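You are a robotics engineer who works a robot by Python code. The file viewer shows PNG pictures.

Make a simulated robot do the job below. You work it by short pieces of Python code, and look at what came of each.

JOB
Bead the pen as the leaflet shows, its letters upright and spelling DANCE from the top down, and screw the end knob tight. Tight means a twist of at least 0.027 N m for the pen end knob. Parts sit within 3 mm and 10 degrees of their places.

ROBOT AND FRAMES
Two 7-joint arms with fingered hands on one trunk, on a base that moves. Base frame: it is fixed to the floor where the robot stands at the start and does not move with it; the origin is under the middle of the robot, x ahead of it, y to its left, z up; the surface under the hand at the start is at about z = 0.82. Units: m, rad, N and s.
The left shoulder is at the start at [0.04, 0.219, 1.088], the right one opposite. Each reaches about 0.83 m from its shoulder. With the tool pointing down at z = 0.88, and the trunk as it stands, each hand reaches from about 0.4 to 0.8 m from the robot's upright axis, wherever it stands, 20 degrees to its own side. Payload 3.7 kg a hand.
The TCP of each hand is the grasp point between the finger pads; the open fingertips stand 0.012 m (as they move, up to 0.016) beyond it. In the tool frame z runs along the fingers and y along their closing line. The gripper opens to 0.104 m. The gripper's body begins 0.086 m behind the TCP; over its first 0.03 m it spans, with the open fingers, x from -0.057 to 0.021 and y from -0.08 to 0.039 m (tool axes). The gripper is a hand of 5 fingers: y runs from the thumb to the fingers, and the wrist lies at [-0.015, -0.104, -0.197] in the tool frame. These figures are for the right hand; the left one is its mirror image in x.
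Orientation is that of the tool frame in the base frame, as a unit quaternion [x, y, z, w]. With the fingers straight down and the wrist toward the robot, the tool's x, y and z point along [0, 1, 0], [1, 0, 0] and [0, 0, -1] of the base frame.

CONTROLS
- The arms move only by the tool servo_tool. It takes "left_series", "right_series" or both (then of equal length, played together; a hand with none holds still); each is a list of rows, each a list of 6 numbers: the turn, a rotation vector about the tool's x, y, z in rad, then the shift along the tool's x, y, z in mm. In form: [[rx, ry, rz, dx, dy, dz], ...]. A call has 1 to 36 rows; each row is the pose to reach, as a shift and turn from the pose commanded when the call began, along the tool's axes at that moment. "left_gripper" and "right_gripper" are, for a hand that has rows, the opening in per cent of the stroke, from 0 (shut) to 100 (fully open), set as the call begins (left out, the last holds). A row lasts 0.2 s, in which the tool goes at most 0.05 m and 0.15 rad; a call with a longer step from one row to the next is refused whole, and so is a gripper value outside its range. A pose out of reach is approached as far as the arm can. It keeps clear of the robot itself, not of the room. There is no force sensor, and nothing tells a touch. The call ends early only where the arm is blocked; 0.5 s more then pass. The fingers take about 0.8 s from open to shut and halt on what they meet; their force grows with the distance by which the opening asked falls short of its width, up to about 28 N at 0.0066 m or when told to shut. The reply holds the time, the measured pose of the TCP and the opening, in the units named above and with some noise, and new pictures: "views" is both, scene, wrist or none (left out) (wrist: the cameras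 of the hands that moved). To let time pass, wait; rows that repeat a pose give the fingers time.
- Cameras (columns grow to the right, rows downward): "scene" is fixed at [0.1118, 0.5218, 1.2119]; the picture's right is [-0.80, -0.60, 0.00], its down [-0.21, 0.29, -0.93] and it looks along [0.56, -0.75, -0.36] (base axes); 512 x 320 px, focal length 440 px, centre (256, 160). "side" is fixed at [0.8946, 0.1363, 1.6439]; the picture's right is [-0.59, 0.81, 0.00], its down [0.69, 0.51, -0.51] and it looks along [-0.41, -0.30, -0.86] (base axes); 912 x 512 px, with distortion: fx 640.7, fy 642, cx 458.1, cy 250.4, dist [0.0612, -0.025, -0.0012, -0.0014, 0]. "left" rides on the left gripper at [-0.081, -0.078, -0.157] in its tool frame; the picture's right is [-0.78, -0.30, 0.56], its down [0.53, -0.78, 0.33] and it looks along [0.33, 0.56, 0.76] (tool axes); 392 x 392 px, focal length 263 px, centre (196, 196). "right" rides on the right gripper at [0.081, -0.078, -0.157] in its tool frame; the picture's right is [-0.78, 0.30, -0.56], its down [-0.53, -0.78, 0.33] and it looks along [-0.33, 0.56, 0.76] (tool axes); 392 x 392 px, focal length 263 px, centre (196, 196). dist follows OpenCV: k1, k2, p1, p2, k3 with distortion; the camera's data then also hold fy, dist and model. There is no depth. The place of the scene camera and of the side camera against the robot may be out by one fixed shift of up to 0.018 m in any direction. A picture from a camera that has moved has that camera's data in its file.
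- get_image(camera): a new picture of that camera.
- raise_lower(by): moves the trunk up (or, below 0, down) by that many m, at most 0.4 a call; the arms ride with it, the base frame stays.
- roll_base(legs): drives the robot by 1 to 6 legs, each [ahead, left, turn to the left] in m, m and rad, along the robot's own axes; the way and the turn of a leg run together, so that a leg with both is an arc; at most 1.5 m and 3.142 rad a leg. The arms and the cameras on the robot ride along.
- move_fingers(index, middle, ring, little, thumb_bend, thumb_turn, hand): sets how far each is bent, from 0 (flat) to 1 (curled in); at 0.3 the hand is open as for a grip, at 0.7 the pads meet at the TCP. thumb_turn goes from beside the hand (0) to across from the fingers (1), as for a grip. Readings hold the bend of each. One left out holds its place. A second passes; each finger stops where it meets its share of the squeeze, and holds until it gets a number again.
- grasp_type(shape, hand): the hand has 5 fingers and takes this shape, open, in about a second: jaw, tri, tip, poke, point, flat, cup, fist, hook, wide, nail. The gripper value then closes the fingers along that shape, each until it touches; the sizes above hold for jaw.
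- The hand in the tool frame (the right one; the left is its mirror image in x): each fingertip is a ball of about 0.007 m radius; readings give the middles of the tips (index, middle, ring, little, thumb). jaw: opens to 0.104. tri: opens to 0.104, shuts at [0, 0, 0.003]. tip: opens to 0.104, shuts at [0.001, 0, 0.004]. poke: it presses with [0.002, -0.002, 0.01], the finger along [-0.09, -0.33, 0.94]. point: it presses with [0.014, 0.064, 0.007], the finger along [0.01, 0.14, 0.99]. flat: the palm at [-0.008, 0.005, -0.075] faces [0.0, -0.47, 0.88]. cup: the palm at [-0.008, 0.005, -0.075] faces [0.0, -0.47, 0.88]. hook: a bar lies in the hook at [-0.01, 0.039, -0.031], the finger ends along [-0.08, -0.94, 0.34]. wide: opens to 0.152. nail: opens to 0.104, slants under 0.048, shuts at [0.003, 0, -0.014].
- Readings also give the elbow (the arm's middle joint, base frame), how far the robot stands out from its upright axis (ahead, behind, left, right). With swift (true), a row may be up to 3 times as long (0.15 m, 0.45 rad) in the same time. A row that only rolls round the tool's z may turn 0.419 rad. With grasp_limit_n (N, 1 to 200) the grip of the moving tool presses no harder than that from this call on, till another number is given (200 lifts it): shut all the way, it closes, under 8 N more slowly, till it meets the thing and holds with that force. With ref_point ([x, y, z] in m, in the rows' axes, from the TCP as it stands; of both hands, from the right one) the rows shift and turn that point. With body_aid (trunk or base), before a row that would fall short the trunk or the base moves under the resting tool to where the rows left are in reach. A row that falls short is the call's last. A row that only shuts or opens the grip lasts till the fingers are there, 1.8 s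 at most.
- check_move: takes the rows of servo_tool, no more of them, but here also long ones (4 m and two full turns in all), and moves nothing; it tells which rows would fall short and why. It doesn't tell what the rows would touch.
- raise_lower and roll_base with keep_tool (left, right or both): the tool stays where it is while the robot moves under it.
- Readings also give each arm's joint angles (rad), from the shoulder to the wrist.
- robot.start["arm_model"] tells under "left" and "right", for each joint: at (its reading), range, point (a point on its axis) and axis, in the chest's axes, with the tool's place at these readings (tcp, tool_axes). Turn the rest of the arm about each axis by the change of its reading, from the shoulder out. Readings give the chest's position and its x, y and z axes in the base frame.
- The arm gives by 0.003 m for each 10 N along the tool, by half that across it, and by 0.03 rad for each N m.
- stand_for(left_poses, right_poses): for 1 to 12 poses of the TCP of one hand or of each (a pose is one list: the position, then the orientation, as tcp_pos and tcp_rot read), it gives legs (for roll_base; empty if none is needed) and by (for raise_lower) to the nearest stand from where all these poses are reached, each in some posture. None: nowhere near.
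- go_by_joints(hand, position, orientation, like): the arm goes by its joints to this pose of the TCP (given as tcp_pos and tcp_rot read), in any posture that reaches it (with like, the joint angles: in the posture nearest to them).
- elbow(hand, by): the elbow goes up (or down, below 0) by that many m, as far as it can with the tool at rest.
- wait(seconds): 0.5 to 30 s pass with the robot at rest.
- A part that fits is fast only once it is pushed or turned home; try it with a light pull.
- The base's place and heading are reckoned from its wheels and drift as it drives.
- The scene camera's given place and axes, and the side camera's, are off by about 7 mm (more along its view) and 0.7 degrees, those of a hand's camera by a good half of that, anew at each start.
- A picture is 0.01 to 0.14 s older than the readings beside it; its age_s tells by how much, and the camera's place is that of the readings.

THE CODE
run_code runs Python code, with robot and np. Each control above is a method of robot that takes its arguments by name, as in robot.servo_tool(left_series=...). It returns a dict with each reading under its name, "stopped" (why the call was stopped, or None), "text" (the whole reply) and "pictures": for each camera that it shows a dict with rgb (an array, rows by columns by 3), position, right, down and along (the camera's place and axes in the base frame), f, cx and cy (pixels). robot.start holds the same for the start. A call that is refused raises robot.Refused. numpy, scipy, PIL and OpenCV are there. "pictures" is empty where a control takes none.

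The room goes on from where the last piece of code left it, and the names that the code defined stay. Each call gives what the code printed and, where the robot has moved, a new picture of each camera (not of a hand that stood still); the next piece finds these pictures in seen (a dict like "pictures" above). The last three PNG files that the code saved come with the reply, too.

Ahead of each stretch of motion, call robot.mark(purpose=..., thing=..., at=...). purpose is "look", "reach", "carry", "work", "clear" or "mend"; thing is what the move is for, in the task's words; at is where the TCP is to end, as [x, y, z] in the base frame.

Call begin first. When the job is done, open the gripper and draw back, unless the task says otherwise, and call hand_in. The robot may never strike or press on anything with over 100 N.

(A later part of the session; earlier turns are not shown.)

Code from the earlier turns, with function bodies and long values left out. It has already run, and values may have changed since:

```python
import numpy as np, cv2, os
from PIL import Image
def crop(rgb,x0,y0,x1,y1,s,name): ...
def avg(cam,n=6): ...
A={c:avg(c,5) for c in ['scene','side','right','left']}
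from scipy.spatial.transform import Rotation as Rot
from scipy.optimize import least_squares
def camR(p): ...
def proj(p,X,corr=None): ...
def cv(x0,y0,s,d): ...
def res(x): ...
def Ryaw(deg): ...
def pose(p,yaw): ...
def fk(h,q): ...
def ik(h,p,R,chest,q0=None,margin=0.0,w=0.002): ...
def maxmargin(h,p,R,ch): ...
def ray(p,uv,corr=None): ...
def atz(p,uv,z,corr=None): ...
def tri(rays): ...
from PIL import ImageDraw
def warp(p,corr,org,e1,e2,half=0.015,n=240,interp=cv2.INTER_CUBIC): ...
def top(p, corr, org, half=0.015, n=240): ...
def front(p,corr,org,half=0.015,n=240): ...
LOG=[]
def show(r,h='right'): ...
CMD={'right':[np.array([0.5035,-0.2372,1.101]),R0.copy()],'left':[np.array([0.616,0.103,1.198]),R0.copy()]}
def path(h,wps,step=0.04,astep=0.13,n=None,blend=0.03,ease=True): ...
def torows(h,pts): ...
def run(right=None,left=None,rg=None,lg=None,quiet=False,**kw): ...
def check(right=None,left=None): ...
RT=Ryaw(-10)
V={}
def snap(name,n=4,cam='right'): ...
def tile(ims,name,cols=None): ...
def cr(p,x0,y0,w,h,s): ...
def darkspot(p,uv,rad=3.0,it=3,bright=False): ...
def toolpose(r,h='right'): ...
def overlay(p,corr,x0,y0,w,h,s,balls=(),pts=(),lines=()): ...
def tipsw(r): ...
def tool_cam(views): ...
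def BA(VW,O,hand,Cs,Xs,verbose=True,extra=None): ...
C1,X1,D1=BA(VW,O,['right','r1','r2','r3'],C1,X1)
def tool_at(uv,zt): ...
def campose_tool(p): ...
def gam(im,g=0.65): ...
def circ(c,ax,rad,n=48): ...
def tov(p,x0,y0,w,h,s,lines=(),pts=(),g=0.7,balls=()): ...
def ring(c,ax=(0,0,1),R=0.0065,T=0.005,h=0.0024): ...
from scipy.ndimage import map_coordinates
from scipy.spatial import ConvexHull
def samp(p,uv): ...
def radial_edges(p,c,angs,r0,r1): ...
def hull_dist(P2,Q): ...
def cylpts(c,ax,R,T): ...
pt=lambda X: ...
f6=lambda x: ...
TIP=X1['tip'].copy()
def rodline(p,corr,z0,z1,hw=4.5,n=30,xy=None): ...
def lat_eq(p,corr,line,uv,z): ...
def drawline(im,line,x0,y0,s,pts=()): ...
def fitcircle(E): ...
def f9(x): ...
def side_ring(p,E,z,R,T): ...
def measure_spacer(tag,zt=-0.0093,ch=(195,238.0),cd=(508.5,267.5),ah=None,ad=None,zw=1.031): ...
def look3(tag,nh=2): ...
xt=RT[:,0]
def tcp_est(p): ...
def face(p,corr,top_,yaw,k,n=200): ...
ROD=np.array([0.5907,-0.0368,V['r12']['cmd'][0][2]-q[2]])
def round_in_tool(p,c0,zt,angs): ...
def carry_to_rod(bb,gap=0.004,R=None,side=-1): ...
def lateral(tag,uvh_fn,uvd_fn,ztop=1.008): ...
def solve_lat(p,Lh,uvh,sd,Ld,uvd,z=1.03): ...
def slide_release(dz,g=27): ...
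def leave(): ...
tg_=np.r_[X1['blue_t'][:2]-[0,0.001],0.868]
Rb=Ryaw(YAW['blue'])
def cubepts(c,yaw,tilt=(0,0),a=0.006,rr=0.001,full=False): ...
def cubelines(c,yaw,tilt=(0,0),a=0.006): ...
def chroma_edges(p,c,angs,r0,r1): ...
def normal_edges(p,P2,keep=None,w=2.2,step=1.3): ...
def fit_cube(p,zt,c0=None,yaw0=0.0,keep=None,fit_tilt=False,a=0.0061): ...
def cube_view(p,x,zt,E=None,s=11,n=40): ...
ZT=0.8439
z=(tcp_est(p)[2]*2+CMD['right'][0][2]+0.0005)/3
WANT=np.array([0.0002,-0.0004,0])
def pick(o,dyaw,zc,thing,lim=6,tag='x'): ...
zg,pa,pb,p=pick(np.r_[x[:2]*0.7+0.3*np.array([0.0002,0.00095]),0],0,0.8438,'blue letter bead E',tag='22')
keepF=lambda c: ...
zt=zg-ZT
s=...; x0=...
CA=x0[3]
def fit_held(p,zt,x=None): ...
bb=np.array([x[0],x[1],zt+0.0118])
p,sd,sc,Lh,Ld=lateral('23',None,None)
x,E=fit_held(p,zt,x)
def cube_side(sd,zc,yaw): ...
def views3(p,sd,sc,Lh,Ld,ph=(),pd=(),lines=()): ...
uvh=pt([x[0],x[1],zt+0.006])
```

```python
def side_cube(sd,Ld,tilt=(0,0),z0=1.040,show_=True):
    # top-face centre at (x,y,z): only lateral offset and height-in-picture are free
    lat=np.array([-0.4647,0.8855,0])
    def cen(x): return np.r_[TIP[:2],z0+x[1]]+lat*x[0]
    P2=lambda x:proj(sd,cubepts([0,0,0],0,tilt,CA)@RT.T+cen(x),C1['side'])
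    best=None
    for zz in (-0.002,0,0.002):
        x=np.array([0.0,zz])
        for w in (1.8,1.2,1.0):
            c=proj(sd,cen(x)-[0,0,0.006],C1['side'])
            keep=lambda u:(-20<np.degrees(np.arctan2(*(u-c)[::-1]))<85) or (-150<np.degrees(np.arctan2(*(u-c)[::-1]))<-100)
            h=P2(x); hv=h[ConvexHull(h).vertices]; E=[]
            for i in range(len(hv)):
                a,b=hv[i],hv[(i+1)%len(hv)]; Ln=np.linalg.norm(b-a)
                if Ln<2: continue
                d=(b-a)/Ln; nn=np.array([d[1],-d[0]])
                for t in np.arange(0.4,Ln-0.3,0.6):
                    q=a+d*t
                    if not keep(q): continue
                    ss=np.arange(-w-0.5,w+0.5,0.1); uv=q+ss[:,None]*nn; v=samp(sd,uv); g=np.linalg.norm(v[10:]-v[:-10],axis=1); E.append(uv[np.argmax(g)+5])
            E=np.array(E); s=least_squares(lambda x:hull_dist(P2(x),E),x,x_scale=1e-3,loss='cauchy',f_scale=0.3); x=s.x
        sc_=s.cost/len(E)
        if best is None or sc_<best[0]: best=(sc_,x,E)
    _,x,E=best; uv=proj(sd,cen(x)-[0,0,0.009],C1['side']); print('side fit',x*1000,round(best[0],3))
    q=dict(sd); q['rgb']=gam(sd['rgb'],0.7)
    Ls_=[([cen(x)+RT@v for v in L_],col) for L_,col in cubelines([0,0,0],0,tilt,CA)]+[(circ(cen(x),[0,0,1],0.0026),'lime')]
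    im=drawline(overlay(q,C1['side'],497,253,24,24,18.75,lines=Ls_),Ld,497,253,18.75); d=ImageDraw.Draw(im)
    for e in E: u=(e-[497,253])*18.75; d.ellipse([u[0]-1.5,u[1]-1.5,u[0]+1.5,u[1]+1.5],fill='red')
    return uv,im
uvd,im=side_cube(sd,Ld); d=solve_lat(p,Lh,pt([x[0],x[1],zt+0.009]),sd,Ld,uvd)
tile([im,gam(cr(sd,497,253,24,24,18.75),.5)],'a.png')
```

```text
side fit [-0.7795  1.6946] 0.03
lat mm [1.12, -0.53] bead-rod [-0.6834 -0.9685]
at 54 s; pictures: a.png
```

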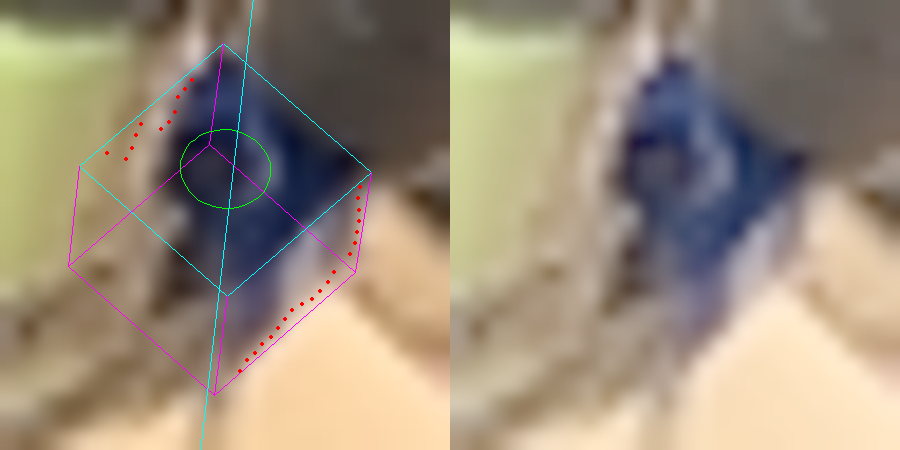

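```python
def side_cube(sd,Ld,tilt=(0,0),z0=1.040):
    lat=np.array([-0.4647,0.8855,0])
    def cen(x): return np.r_[TIP[:2],z0+x[1]]+lat*x[0]
    P2=lambda x:proj(sd,cubepts([0,0,0],0,tilt,CA)@RT.T+cen(x),C1['side'])
    best=None
    for zz in (-0.003,-0.001,0.001,0.003):
        x=np.array([-0.0003,zz])
        for w in (1.6,1.2,1.0):
            c=proj(sd,cen(x)-[0,0,0.006],C1['side'])
            keep=lambda u:(-12<np.degrees(np.arctan2(*(u-c)[::-1]))<85)
            h=P2(x); hv=h[ConvexHull(h).vertices]; E=[]
            for i in range(len(hv)):
                a,b=hv[i],hv[(i+1)%len(hv)]; Ln=np.linalg.norm(b-a)
                if Ln<2: continue
                d=(b-a)/Ln; nn=np.array([d[1],-d[0]])
                for t in np.arange(0.4,Ln-0.3,0.6):
                    q=a+d*t
                    if not keep(q): continue
                    ss=np.arange(-w-0.5,w+0.5,0.1); uv=q+ss[:,None]*nn; v=samp(sd,uv); g=np.linalg.norm(v[10:]-v[:-10],axis=1); E.append(uv[np.argmax(g)+5])
            E=np.array(E); s=least_squares(lambda x:hull_dist(P2(x),E),x,x_scale=1e-3,loss='cauchy',f_scale=0.3); x=s.x
        sc_=s.cost/len(E)
        if best is None or sc_<best[0]: best=(sc_,x,E)
    _,x,E=best; uv=proj(sd,cen(x)-[0,0,0.009],C1['side']); print('side fit',x*1000,round(best[0],3))
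    q=dict(sd); q['rgb']=gam(sd['rgb'],0.7)
    Ls_=[([cen(x)+RT@v for v in L_],col) for L_,col in cubelines([0,0,0],0,tilt,CA)[:2]]+[(circ(cen(x),[0,0,1],0.0026),'lime')]
    im=drawline(overlay(q,C1['side'],497,253,24,24,18.75,lines=Ls_),Ld,497,253,18.75); d=ImageDraw.Draw(im)
    for e in E: u=(e-[497,253])*18.75; d.ellipse([u[0]-1.5,u[1]-1.5,u[0]+1.5,u[1]+1.5],fill='red')
    return uv,im
def measure_cube(tag,x,zt,z0=1.039,name='a.png'):
    p,sd,sc,Lh,Ld=lateral(tag,None,None)
    x,E=fit_held(p,zt,x); uvh=pt(np.array([x[0],x[1],zt])+Rot.from_rotvec([x[3],x[4],0]).apply([0,0,0.009]))
    uvd,im=side_cube(sd,Ld,z0=z0); d=solve_lat(p,Lh,uvh,sd,Ld,uvd)
    v=views3(p,sd,sc,Lh,Ld,[uvh],(),cubelines([x[0],x[1],zt],x[2],x[3:],CA)[:2]); tile([v[0],im,v[2]],name)
    return d,x
p0=CMD['right'][0]+[0.0006,0.00105,0]
r=run([(p0+[0,0,-z],RT) for z in (0.002,0.0035)])
d,x=measure_cube('24',x,zt,1.038,'b.png')
if np.linalg.norm(d)<0.0008:
    p0=CMD['right'][0]-np.r_[d,0]
    r=run([(p0+[0,0,-z],RT) for z in (0.001,0.003,0.005,0.008,0.011)])
    look3('25')
```

```text
t 54.5 stopped None
right [ 0.5914 -0.0351  1.0368] rpy [  0.13   0.34 -10.14] w 0.0084 q [1.93, 0.351, -1.543, 1.641, -1.861, 1.621, -1.707]
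  tips [[0.0011, 0.009, 0.004], [-0.0081, -0.0029, -0.0587], [-0.0256, -0.005, -0.0654], [-0.037, -0.0054, -0.0713], [-0.0001, -0.0125, 0.0028]] bend [0.67, 1.0, 1.0, 1.0, 0.66, 1.0]
  chest [0.071, 0.0022, 1.0848] base [0.0656, -0.0005, -0.003] elbow [0.3961, -0.3085, 1.193]
  meas-cmd mm [-0.7 -0.1  0.7]
held xy [-0.8279 -0.0169] yaw -1.5 tilt [ 1.5 -0.2] res 0.1 31
side fit [ 0.0664 -0.9215] 0.004
lat mm [0.43, 0.25] bead-rod [-0.5278 -0.0018]
t 55.9 stopped None
right [ 0.5913 -0.0345  1.0249] rpy [  0.13   0.34 -10.14] w 0.0084 q [1.913, 0.353, -1.555, 1.653, -1.878, 1.607, -1.691]
  tips [[0.0011, 0.009, 0.004], [-0.0081, -0.0029, -0.0587], [-0.0256, -0.005, -0.0654], [-0.037, -0.0054, -0.0713], [-0.0001, -0.0125, 0.0028]] bend [0.67, 1.0, 1.0, 1.0, 0.66, 1.0]
  chest [0.071, 0.0022, 1.0848] base [0.0656, -0.0005, -0.003] elbow [0.3957, -0.3102, 1.189]
  meas-cmd mm [-1.3  0.5 -0.2]
at 56 s; pictures: scene, right, side, b.png, a.png
```

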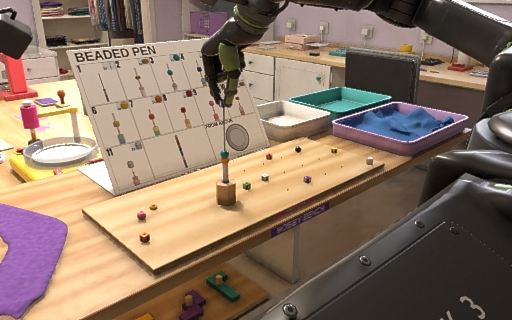

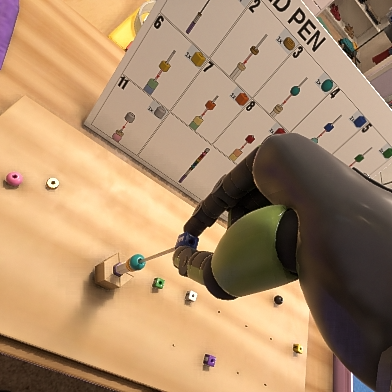

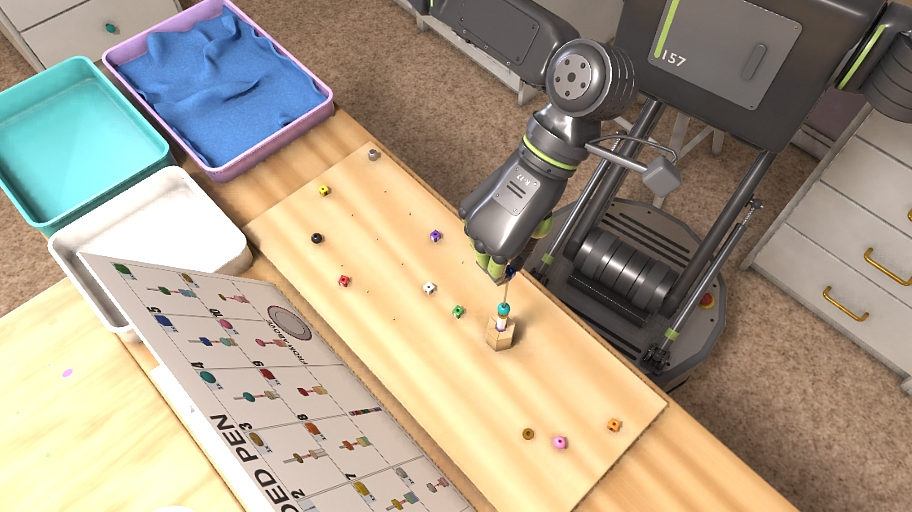

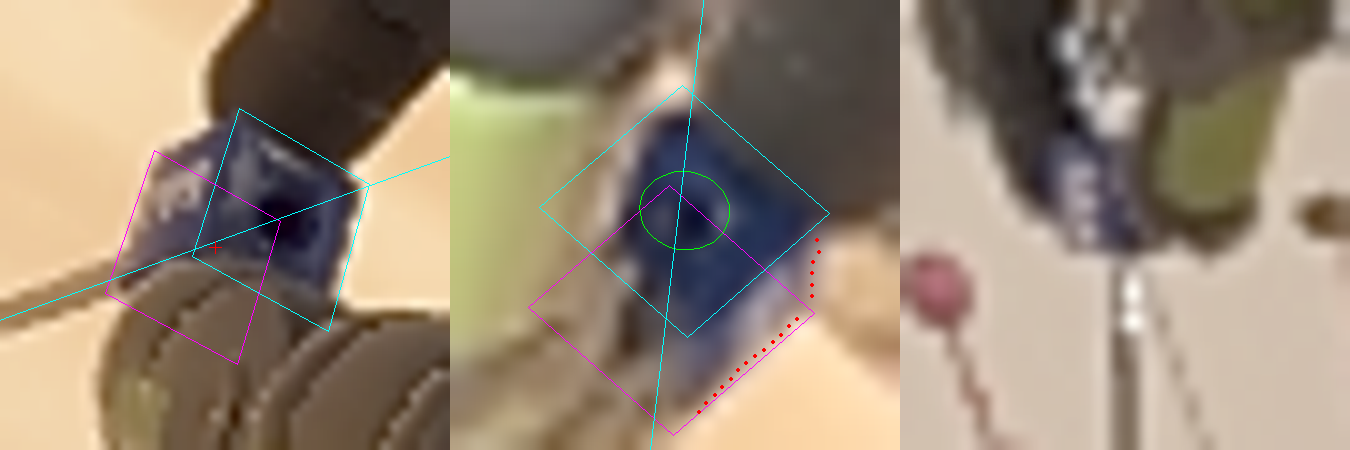

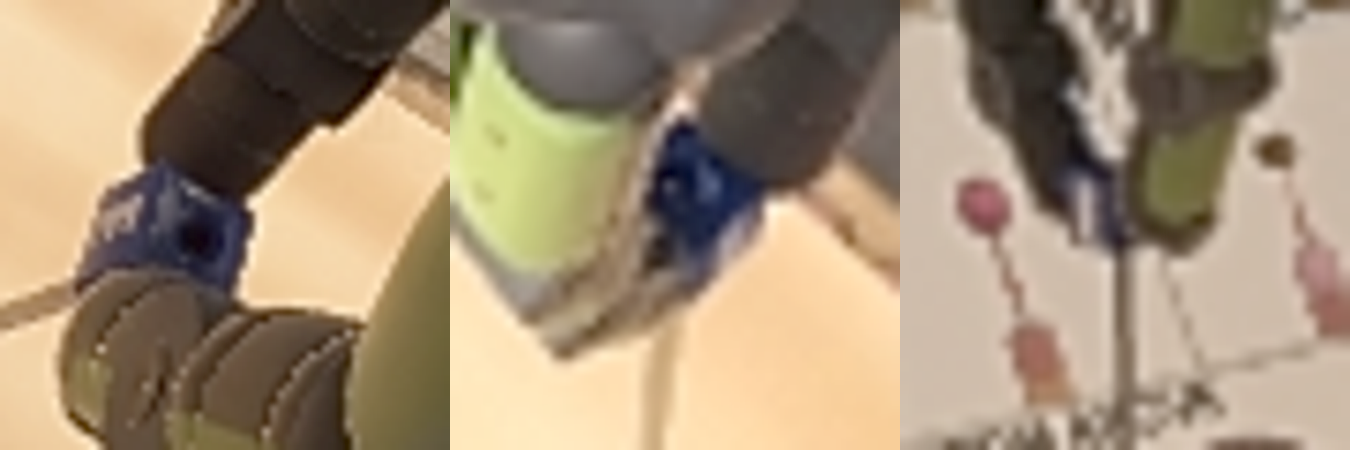

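```python
print('rod in cmd',CMD['right'][0]+RT@np.r_[x[:2],0]); ROD[:2]=[0.5921,-0.0362]
def release_and_go(thing,dz,nxt,tgt,yaw,mid,g=27):
    slide_release(dz)
    robot.mark(purpose='clear',thing=thing,at=list(map(float,CMD['right'][0]-0.045*xt)))
    r=run([(CMD['right'][0],RT)],rg=g,quiet=True)
    p=snap('rel',2); sc=snap('srel',2,'scene')
    tile([gam(cr(p,125,215,100,65,6),.8),gam(cr(sc,205,95,40,78,5),.8)],'b.png')
    robot.mark(purpose='reach',thing=nxt,at=[float(tgt[0]),float(tgt[1]),0.845])
    Rb=Ryaw(yaw)
    return run(path('right',leave()+mid+[(np.r_[tgt[:2],tgt[2]+0.025],Rb),(tgt,Rb)],step=0.035,blend=0.025))
def hover_cube(tag):
    p=snap('r'+tag,3); z=(tcp_est(p)[2]*2+CMD['right'][0][2]+0.0008)/3
    x,E=fit_cube(p,z-ZT,a=CA); tile(cube_view(p,x,z-ZT,E),'a.png'); return x
tg_=np.r_[X1['green_t'][:2]+[0.001,-0.001],0.868]
r=release_and_go('blue letter bead E',0.029,'green letter bead C',tg_,-3,[([0.593,-0.101,0.95],Ryaw(-5))])
x=hover_cube('26')
```

```text
rod in cmd [ 0.5924 -0.0358  1.0251]
t 60.5 stopped None
right [ 0.5951 -0.1029  0.8695] rpy [ 0.16  0.   -2.75] w 0.0294 q [1.639, 0.609, -1.724, 1.871, -2.196, 1.309, -1.707]
  tips [[0.0, 0.0209, 0.0046], [-0.0087, -0.0032, -0.0472], [-0.0247, -0.0076, -0.0561], [-0.0357, -0.0086, -0.0625], [0.0, -0.0221, 0.0026]] bend [0.58, 0.93, 0.95, 0.96, 0.58, 1.0]
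  chest [0.0697, 0.0019, 1.0898] base [0.0656, -0.0005, -0.003] elbow [0.3786, -0.3857, 1.104]
  meas-cmd mm [-0.8  0.7  1.5]
cube tool xy [ 0.5056 -0.6649] yaw(tool z) deg 4.0 tilt [-0. -0.] hole [ 0.0021 -0.2412] res 0.15 44
at 61 s; pictures: scene, right, side, b.png, a.png
```

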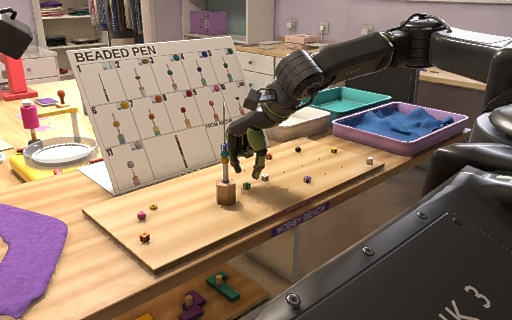

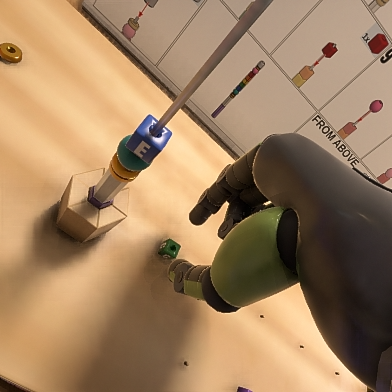

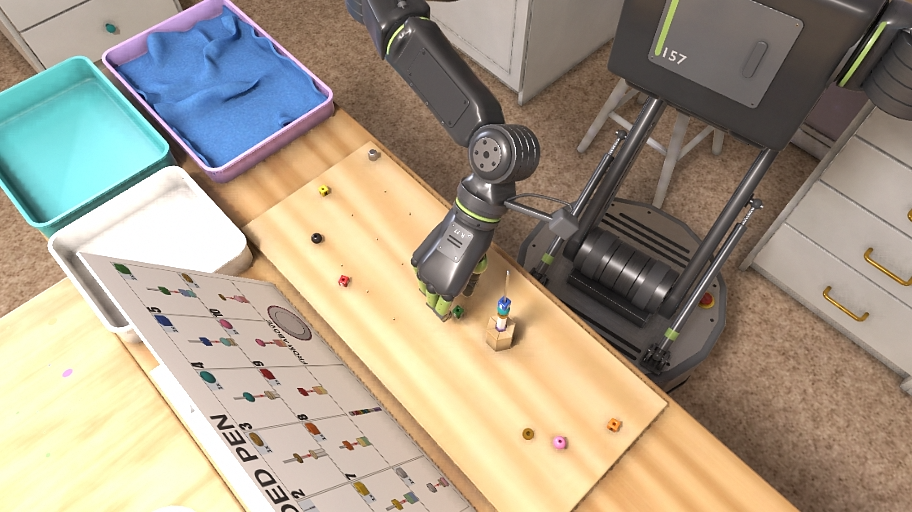

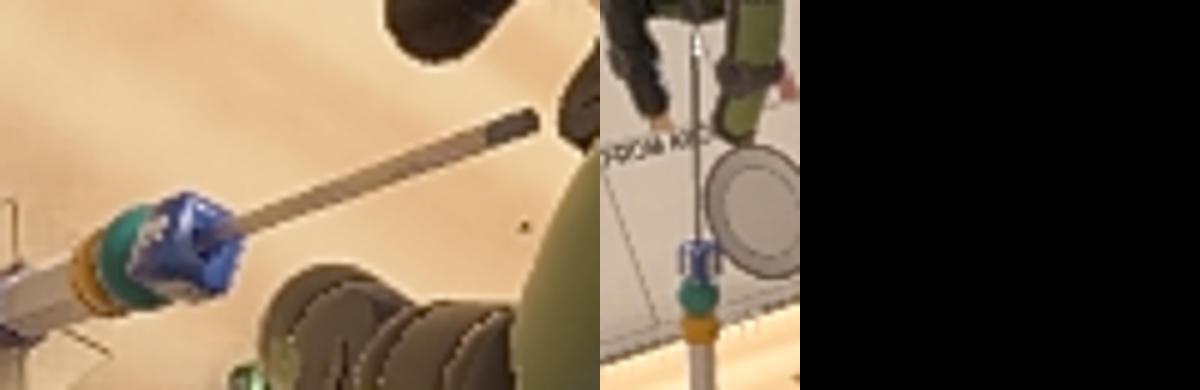

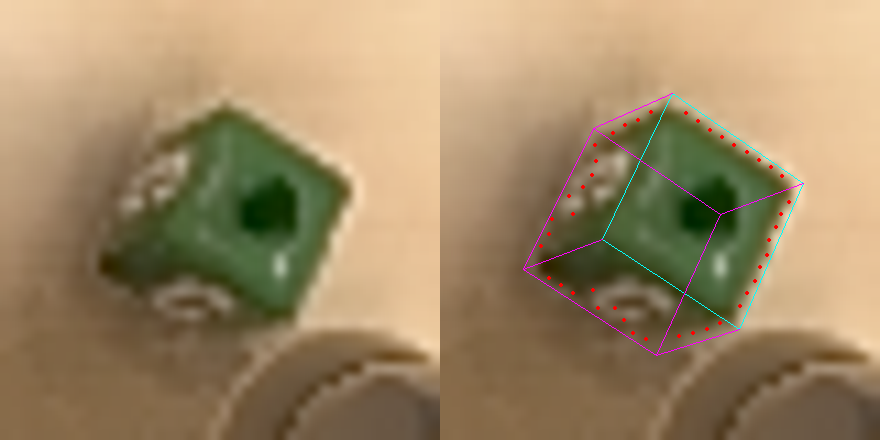

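```python
def stack_top(p,ztop):
    u=proj(p,np.r_[TIP[:2],ztop],C1['right'])
    im=Image.fromarray(gam(warp(p,C1['right'],np.r_[TIP[:2],ztop],-RT[:,0],-RT[:,1],0.014,280),0.8)); d=ImageDraw.Draw(im); d.rectangle([80,80,200,200],outline='cyan'); return im
im0=stack_top(V['r26'],0.945)
def pick_cube(x,thing,tag,zc=0.8436):
    zg,pa,pb,p=pick(np.r_[x[:2],0],x[2],zc,thing,tag=tag); zt=zg-ZT; print('zt',zt)
    xa,E=fit_cube(pa,zt,a=CA)
    xh,E=fit_held(p,zt,[xa[0],xa[1],0,0,0])
    return xh,zt,[tov(pa,166,222,40,40,9)]+cube_view(p,xh,zt,E,s=9)
x,zt,ims=pick_cube(x,'green letter bead C','27')
tile(ims+[im0],'a.png')
```

```text
t 61.6 stopped None
right [ 0.5949 -0.1016  0.8433] rpy [ 0.07  0.25 -6.89] w 0.0294 q [1.592, 0.578, -1.747, 1.85, -2.25, 1.332, -1.614]
  tips [[0.0, 0.0209, 0.0046], [-0.0087, -0.0032, -0.0472], [-0.0247, -0.0076, -0.0561], [-0.0357, -0.0086, -0.0625], [0.0, -0.0221, 0.0026]] bend [0.58, 0.93, 0.95, 0.96, 0.58, 1.0]
  chest [0.0698, 0.0019, 1.0898] base [0.0656, -0.0005, -0.003] elbow [0.3837, -0.3729, 1.0926]
  meas-cmd mm [-0.8  1.8 -0.3]
t 63.3 stopped None
right [ 0.5948 -0.1015  0.8435] rpy [ 0.07  0.25 -6.89] w 0.0078 q [1.592, 0.578, -1.747, 1.85, -2.25, 1.332, -1.614]
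  tips [[0.0001, 0.0089, 0.0038], [-0.0081, -0.0038, -0.0517], [-0.0253, -0.007, -0.0604], [-0.0368, -0.0079, -0.0663], [-0.0004, -0.0143, 0.0026]] bend [0.68, 0.96, 0.98, 0.99, 0.65, 1.0]
  chest [0.0697, 0.0019, 1.0898] base [0.0656, -0.0005, -0.003] elbow [0.3837, -0.3729, 1.0926]
  meas-cmd mm [-0.9  1.9 -0.1]
t 64.6 stopped None
right [ 0.5943 -0.1022  0.8711] rpy [-0.01  0.16 -6.89] w 0.0077 q [1.641, 0.59, -1.717, 1.868, -2.194, 1.367, -1.642]
  tips [[0.0001, 0.0089, 0.0038], [-0.0078, -0.0025, -0.0577], [-0.0241, -0.0051, -0.0648], [-0.0366, -0.0056, -0.0698], [-0.0004, -0.0143, 0.0026]] bend [0.68, 1.0, 1.0, 1.0, 0.65, 1.0]
  chest [0.0696, 0.0019, 1.0898] base [0.0656, -0.0005, -0.003] elbow [0.3831, -0.3802, 1.1078]
  meas-cmd mm [-1.4  1.2 -0.5]
zt -0.0007057797976391944
cube tool xy [ 0.199  -1.2503] yaw(tool z) deg -1.2 tilt [-0. -0.] hole [ 0.0642 -0.6787] res 0.34 49
held xy [-0.149  -2.3693] yaw -2.9 tilt [ 0.1 -0.5] res 0.09 26
at 65 s; pictures: scene, right, side, a.png
```

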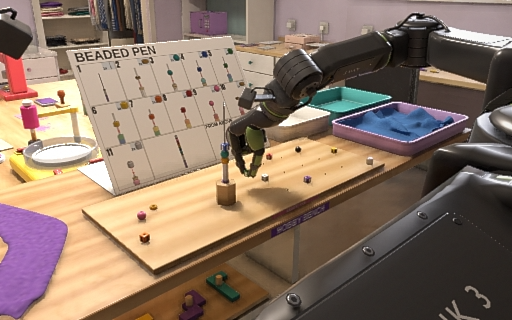

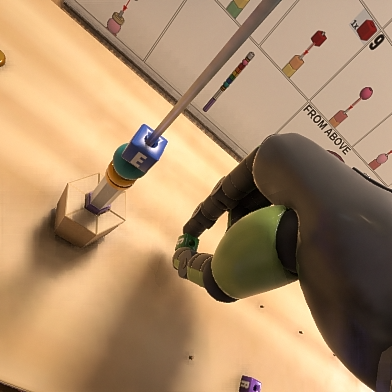

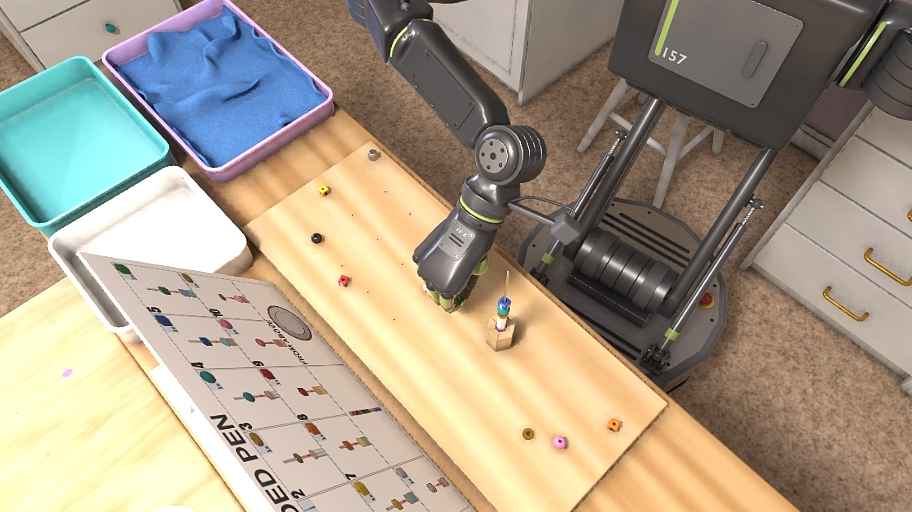

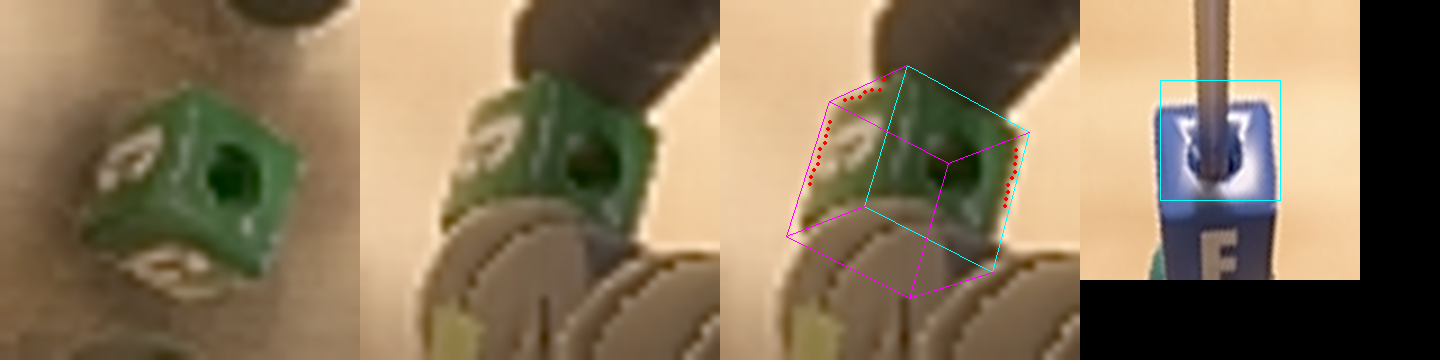

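```python
zt=0.0008
x,E=fit_held(V['r27c'],zt,[-0.0008,-0.0015,0,0,0])
bb=np.array([x[0],x[1],zt+0.0118])
r=run(carry_to_rod(bb,gap=0.0035))
ZLOW=0.962
d,x=measure_cube('28',x,zt,1.040)
```

```text
held xy [-1.0428 -1.6792] yaw -3.6 tilt [-0.3  0.8] res 0.08 26
t 66.9 stopped None
right [ 0.5931 -0.0356  1.0386] rpy [-0.03  0.32 -9.82] w 0.0069 q [1.915, 0.351, -1.531, 1.641, -1.876, 1.627, -1.714]
  tips [[0.0001, 0.0089, 0.0038], [-0.0078, -0.0025, -0.0577], [-0.0241, -0.0051, -0.0648], [-0.0366, -0.0056, -0.0698], [-0.0004, -0.0143, 0.0026]] bend [0.68, 1.0, 1.0, 1.0, 0.65, 1.0]
  chest [0.0698, 0.0021, 1.0898] base [0.0656, -0.0005, -0.003] elbow [0.395, -0.3091, 1.1911]
  meas-cmd mm [-0.8 -0.1  0.5]
held xy [-0.7203 -1.3284] yaw -1.9 tilt [0.9 0. ] res 0.12 27
side fit [-0.3575 -0.7307] 0.014
lat mm [0.23, -0.06] bead-rod [-0.1725 -0.1631]
at 67 s; pictures: scene, right, side, a.png
```

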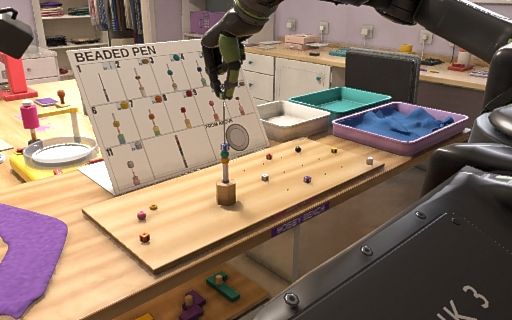

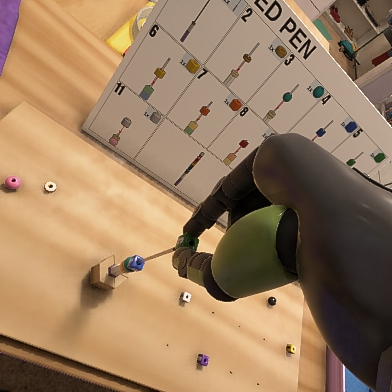

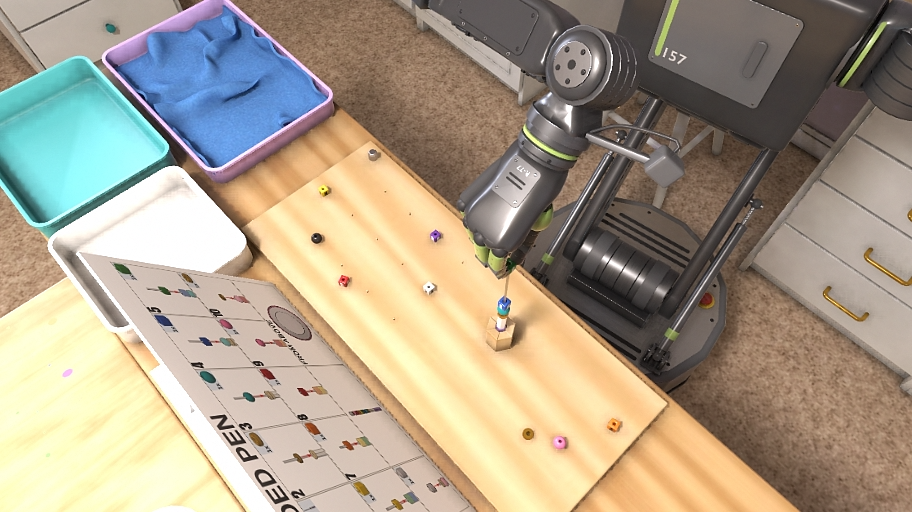

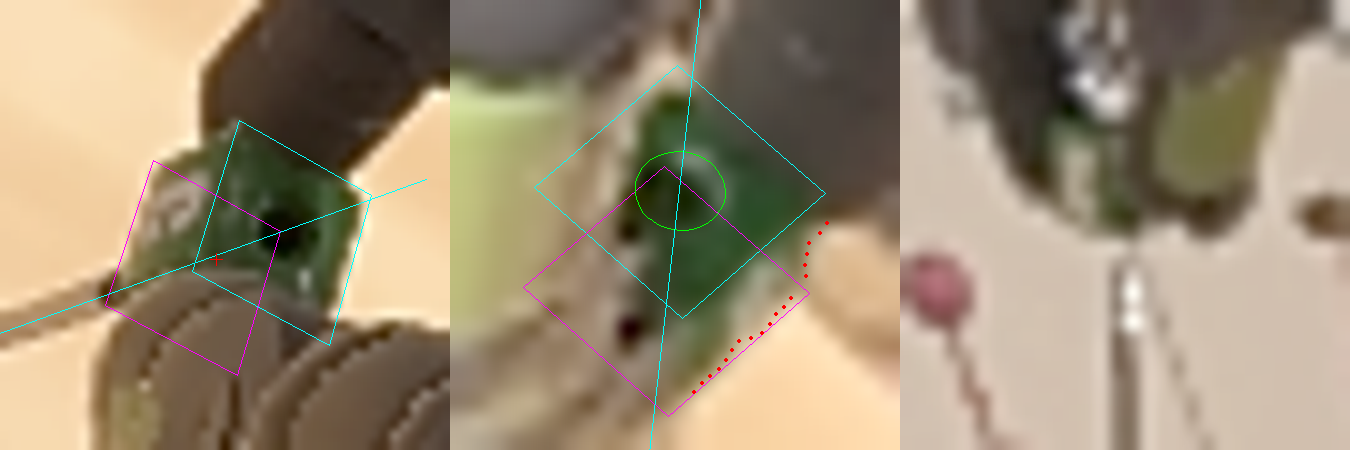

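```python
for u in [(245,243),(182,170),(215,207),(330,95),(222,176)]: print(u,atz(A['side'],u,0.87,C1['side']))
def thread_cube(d,x,zt,tag,depth=0.012):
    p0=CMD['right'][0]-np.r_[d,0]
    r=run([(p0+[0,0,-z],RT) for z in (0.001,0.003,0.0055,0.0085,depth)])
    p=snap('r'+tag,2); x2,E=fit_held(p,zt,x)
    ok=np.linalg.norm(x2[:2]-x[:2])<0.0008 and np.abs(x2[3:]-x[3:]).max()<0.1 and r['right_tcp_pos'][2]-CMD['right'][0][2]<0.003
    print('ok',ok,'rod in cmd',CMD['right'][0]+RT@np.r_[x[:2],0])
    if not ok: look3(tag)
    return ok
if thread_cube(d,x,zt,'29'):
    tg_=np.r_[X1['yellow_t'][:2]+[0.0005,-0.0005],0.868]
    r=release_and_go('green letter bead C',CMD['right'][0][2]-0.996,'yellow letter bead N',tg_,-22,[([0.562,-0.33,0.94],Ryaw(-20))])
    x=hover_cube('30')
```

```text
(245, 243) [ 0.6979 -0.3974  0.87  ]
(182, 170) [ 0.663  -0.5649  0.87  ]
(215, 207) [ 0.6804 -0.4762  0.87  ]
(330, 95) [ 0.4178 -0.4913  0.87  ]
(222, 176) [ 0.6355 -0.5095  0.87  ]
t 68.2 stopped None
right [ 0.5949 -0.0345  1.0276] rpy [-0.03  0.32 -9.82] w 0.0065 q [1.897, 0.354, -1.543, 1.651, -1.894, 1.613, -1.7]
  tips [[0.0001, 0.0089, 0.0038], [-0.0078, -0.0025, -0.0577], [-0.024, -0.0043, -0.0645], [-0.0366, -0.0056, -0.0698], [0.0011, -0.0138, 0.0034]] bend [0.67, 1.0, 1.0, 1.0, 0.66, 1.0]
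  chest [0.0698, 0.0023, 1.0898] base [0.0656, -0.0005, -0.003] elbow [0.398, -0.312, 1.1866]
  meas-cmd mm [0.8 0.8 1.5]
held xy [-0.5632 -1.2526] yaw -1.4 tilt [1.4 0.3] res 0.1 28
ok True rod in cmd [ 0.5927 -0.0358  1.0261]
t 74.1 stopped None
right [ 0.5515 -0.3916  0.8699] rpy [ -0.06   0.32 -21.76] w 0.0292 q [1.616, 1.337, -1.698, 1.972, -2.176, 1.187, -1.983]
  tips [[-0.0004, 0.0211, 0.0039], [-0.0092, -0.0038, -0.0473], [-0.0245, -0.0074, -0.0551], [-0.0355, -0.0087, -0.0617], [0.0004, -0.0218, 0.0031]] bend [0.58, 0.93, 0.95, 0.96, 0.59, 1.0]
  chest [0.0696, -0.0001, 1.0876] base [0.0656, -0.0005, -0.003] elbow [0.1999, -0.5252, 1.0886]
  meas-cmd mm [-1.8 -0.6  1.9]
cube tool xy [1.0912 2.1027] yaw(tool z) deg -4.4 tilt [0. 0.] hole [1.1966 2.0972] res 0.17 43
at 74 s; pictures: scene, right, side, b.png, a.png
```

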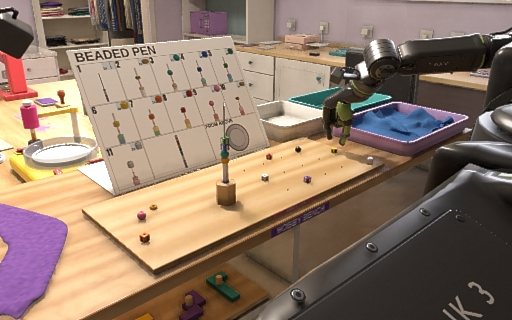

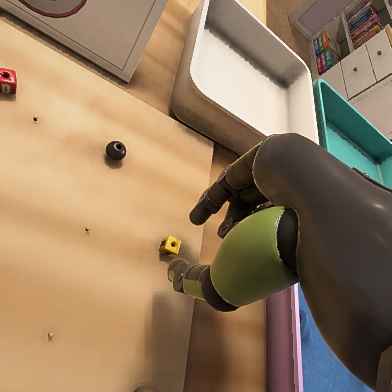

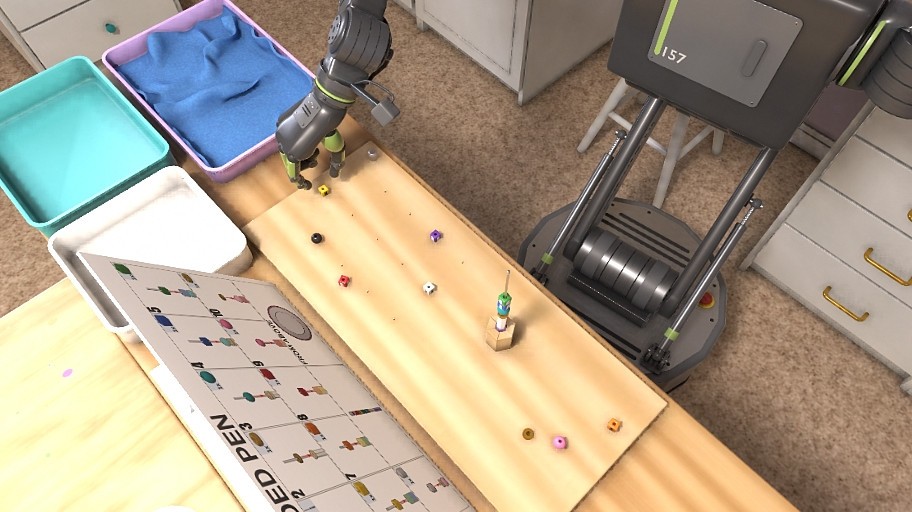

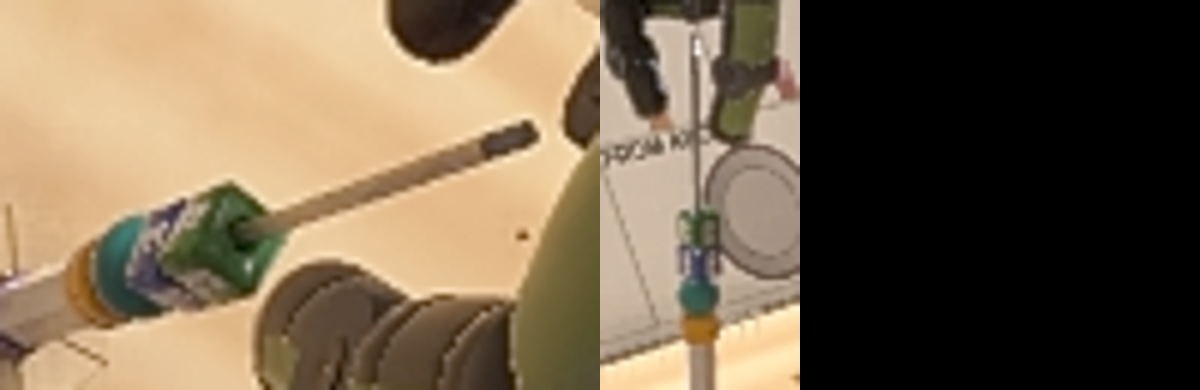

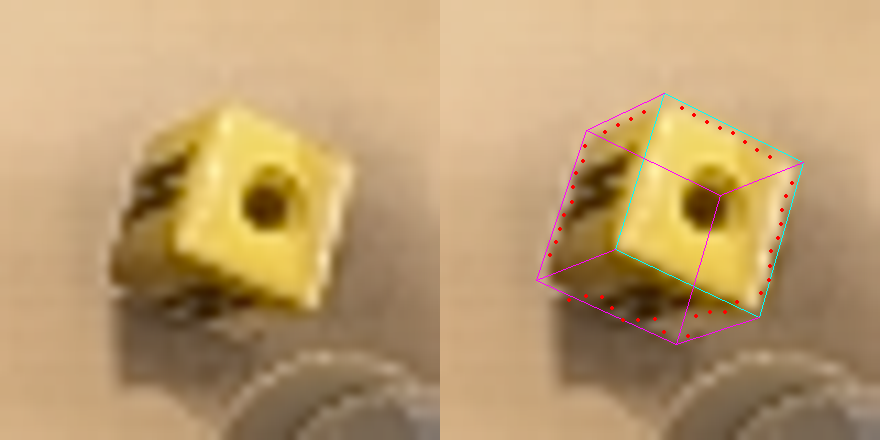

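```python
p=V['r30']
f=[face(p,C1['right'],X1['yellow_t'],-18,1,260),face(p,C1['right'],X1['red_t'],22,2,260),face(p,C1['right'],X1['red_t'],22,3,260),gam(cr(p,0,62,36,36,7.2),.7)]
x,zt,ims=pick_cube(x,'yellow letter bead N','31')
tile(ims,'a.png'); tile(f,'b.png')
```

```text
t 76.1 stopped None
right [ 0.555  -0.3895  0.8435] rpy [  0.04   0.25 -17.66] w 0.0293 q [1.564, 1.335, -1.717, 1.943, -2.201, 1.077, -2.035]
  tips [[-0.0004, 0.0211, 0.0039], [-0.0092, -0.0038, -0.0473], [-0.0245, -0.0074, -0.0551], [-0.0355, -0.0087, -0.0617], [0.0004, -0.0218, 0.0031]] bend [0.58, 0.93, 0.95, 0.96, 0.59, 1.0]
  chest [0.0696, -0.0001, 1.0876] base [0.0656, -0.0005, -0.003] elbow [0.2028, -0.5236, 1.0877]
  meas-cmd mm [-0.9  1.6 -0.1]
t 77.8 stopped None
right [ 0.5549 -0.3894  0.8435] rpy [  0.04   0.25 -17.66] w 0.0087 q [1.562, 1.335, -1.717, 1.943, -2.201, 1.077, -2.035]
  tips [[0.0002, 0.0105, 0.0039], [-0.009, -0.0031, -0.0523], [-0.0229, -0.0069, -0.0599], [-0.0365, -0.0079, -0.0658], [-0.0009, -0.0123, 0.0031]] bend [0.67, 0.96, 0.98, 0.99, 0.66, 1.0]
  chest [0.0695, -0.0001, 1.0875] base [0.0656, -0.0005, -0.003] elbow [0.2028, -0.5236, 1.0877]
  meas-cmd mm [-1.   1.7 -0.1]
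t 79.1 stopped None
right [ 0.5544 -0.3905  0.8723] rpy [  0.04   0.25 -17.66] w 0.0087 q [1.609, 1.344, -1.676, 1.955, -2.142, 1.141, -2.08]
  tips [[0.0002, 0.0105, 0.0039], [-0.0086, -0.0015, -0.0587], [-0.025, -0.0045, -0.0656], [-0.0367, -0.0057, -0.0709], [-0.0009, -0.0123, 0.0031]] bend [0.67, 1.0, 1.0, 1.0, 0.66, 1.0]
  chest [0.0695, 0.0, 1.0876] base [0.0656, -0.0005, -0.003] elbow [0.1981, -0.5247, 1.0901]
  meas-cmd mm [-1.5  0.6  0.7]
zt 2.045059629784962e-05
cube tool xy [-0.3667 -1.9738] yaw(tool z) deg -0.6 tilt [ 0. -0.] hole [-0.1528 -1.8243] res 0.17 49
held xy [-0.1663 -3.1169] yaw -0.9 tilt [ 0.2 -1.7] res 0.16 28
at 79 s; pictures: scene, right, side, a.png, b.png
```

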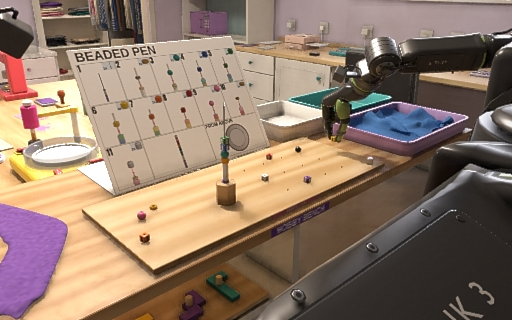

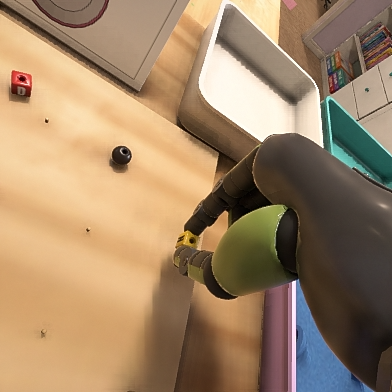

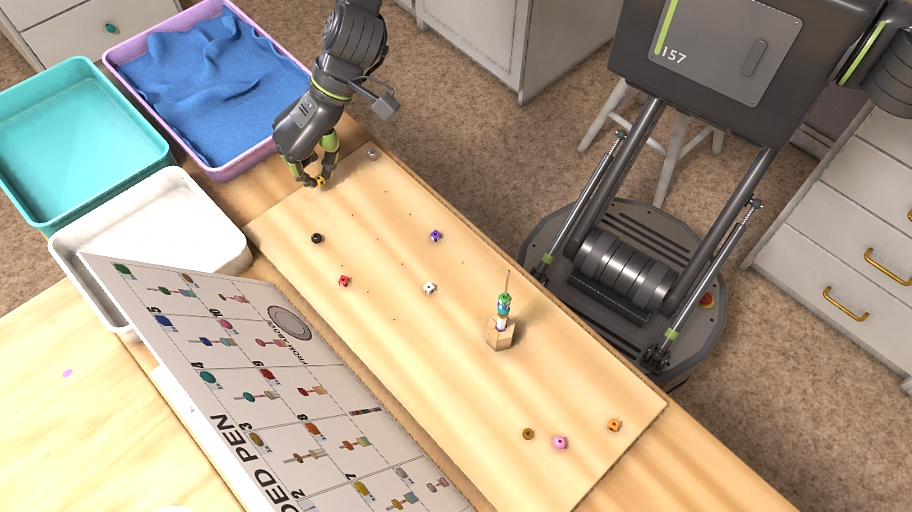

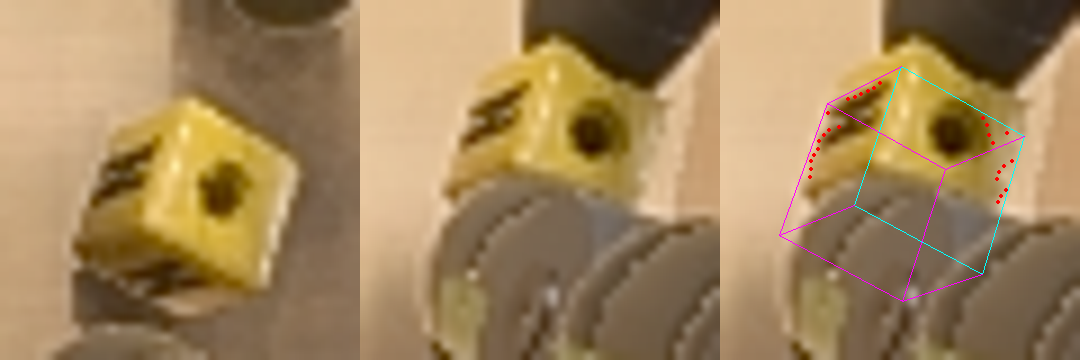

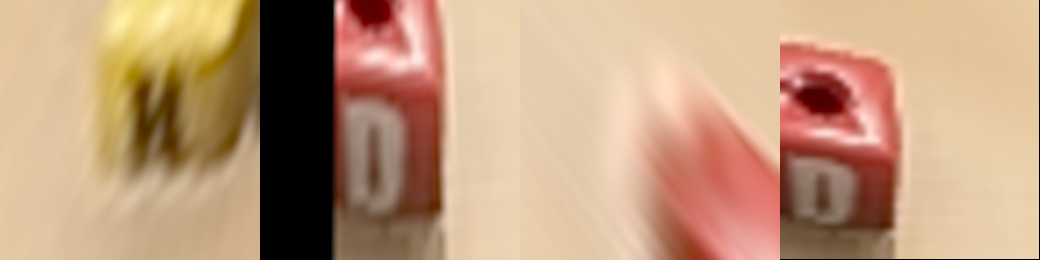

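```python
def init_held(p,zt):
    h=darkspot(p,(191.8,241.3),3.3,5); o=tool_at(h,zt+0.0006); print('hole',h,o*1000); return [o[0]+0.0002,o[1],0,0,0]
zt=0.0003
x,E=fit_held(V['r31c'],zt,init_held(V['r31c'],zt))
ims=cube_view(V['r31c'],x,zt,E,s=9); tile(ims,'b.png')
ROD[:2]=[0.5924,-0.0360]
xi=init_held(V['r31c'],zt)
bb=np.array([(x[0]+xi[0])/2,(x[1]+xi[1])/2,zt+0.0118])
r=run(carry_to_rod(bb,gap=0.004))
ZLOW=0.972
d,x=measure_cube('32',x,zt,1.040)
```

```text
hole [191.8464 241.1453] [-0.5469  0.2787  0.9   ]
held xy [-0.4407  0.3699] yaw 2.8 tilt [ 0.5 -1.6] res 0.18 30
hole [191.8464 241.1453] [-0.5469  0.2787  0.9   ]
t 83.0 stopped None
right [ 0.592  -0.0331  1.0387] rpy [  0.16   0.01 -10.14] w 0.0087 q [1.941, 0.347, -1.553, 1.639, -1.857, 1.613, -1.702]
  tips [[0.0002, 0.0105, 0.0039], [-0.0086, -0.0015, -0.0587], [-0.025, -0.0045, -0.0656], [-0.0367, -0.0057, -0.0709], [-0.0009, -0.0123, 0.0031]] bend [0.67, 1.0, 1.0, 1.0, 0.66, 1.0]
  chest [0.0706, 0.0024, 1.0839] base [0.0656, -0.0005, -0.003] elbow [0.393, -0.3106, 1.1947]
  meas-cmd mm [-0.1  2.5  0.6]
held xy [-0.4779  0.1289] yaw -1.2 tilt [ 0.6 -0.3] res 0.11 30
side fit [-0.681  -7.9083] 0.022
lat mm [-1.25, -0.61] bead-rod [1.4583 0.0879]
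at 83 s; pictures: scene, right, side, b.png, a.png
```

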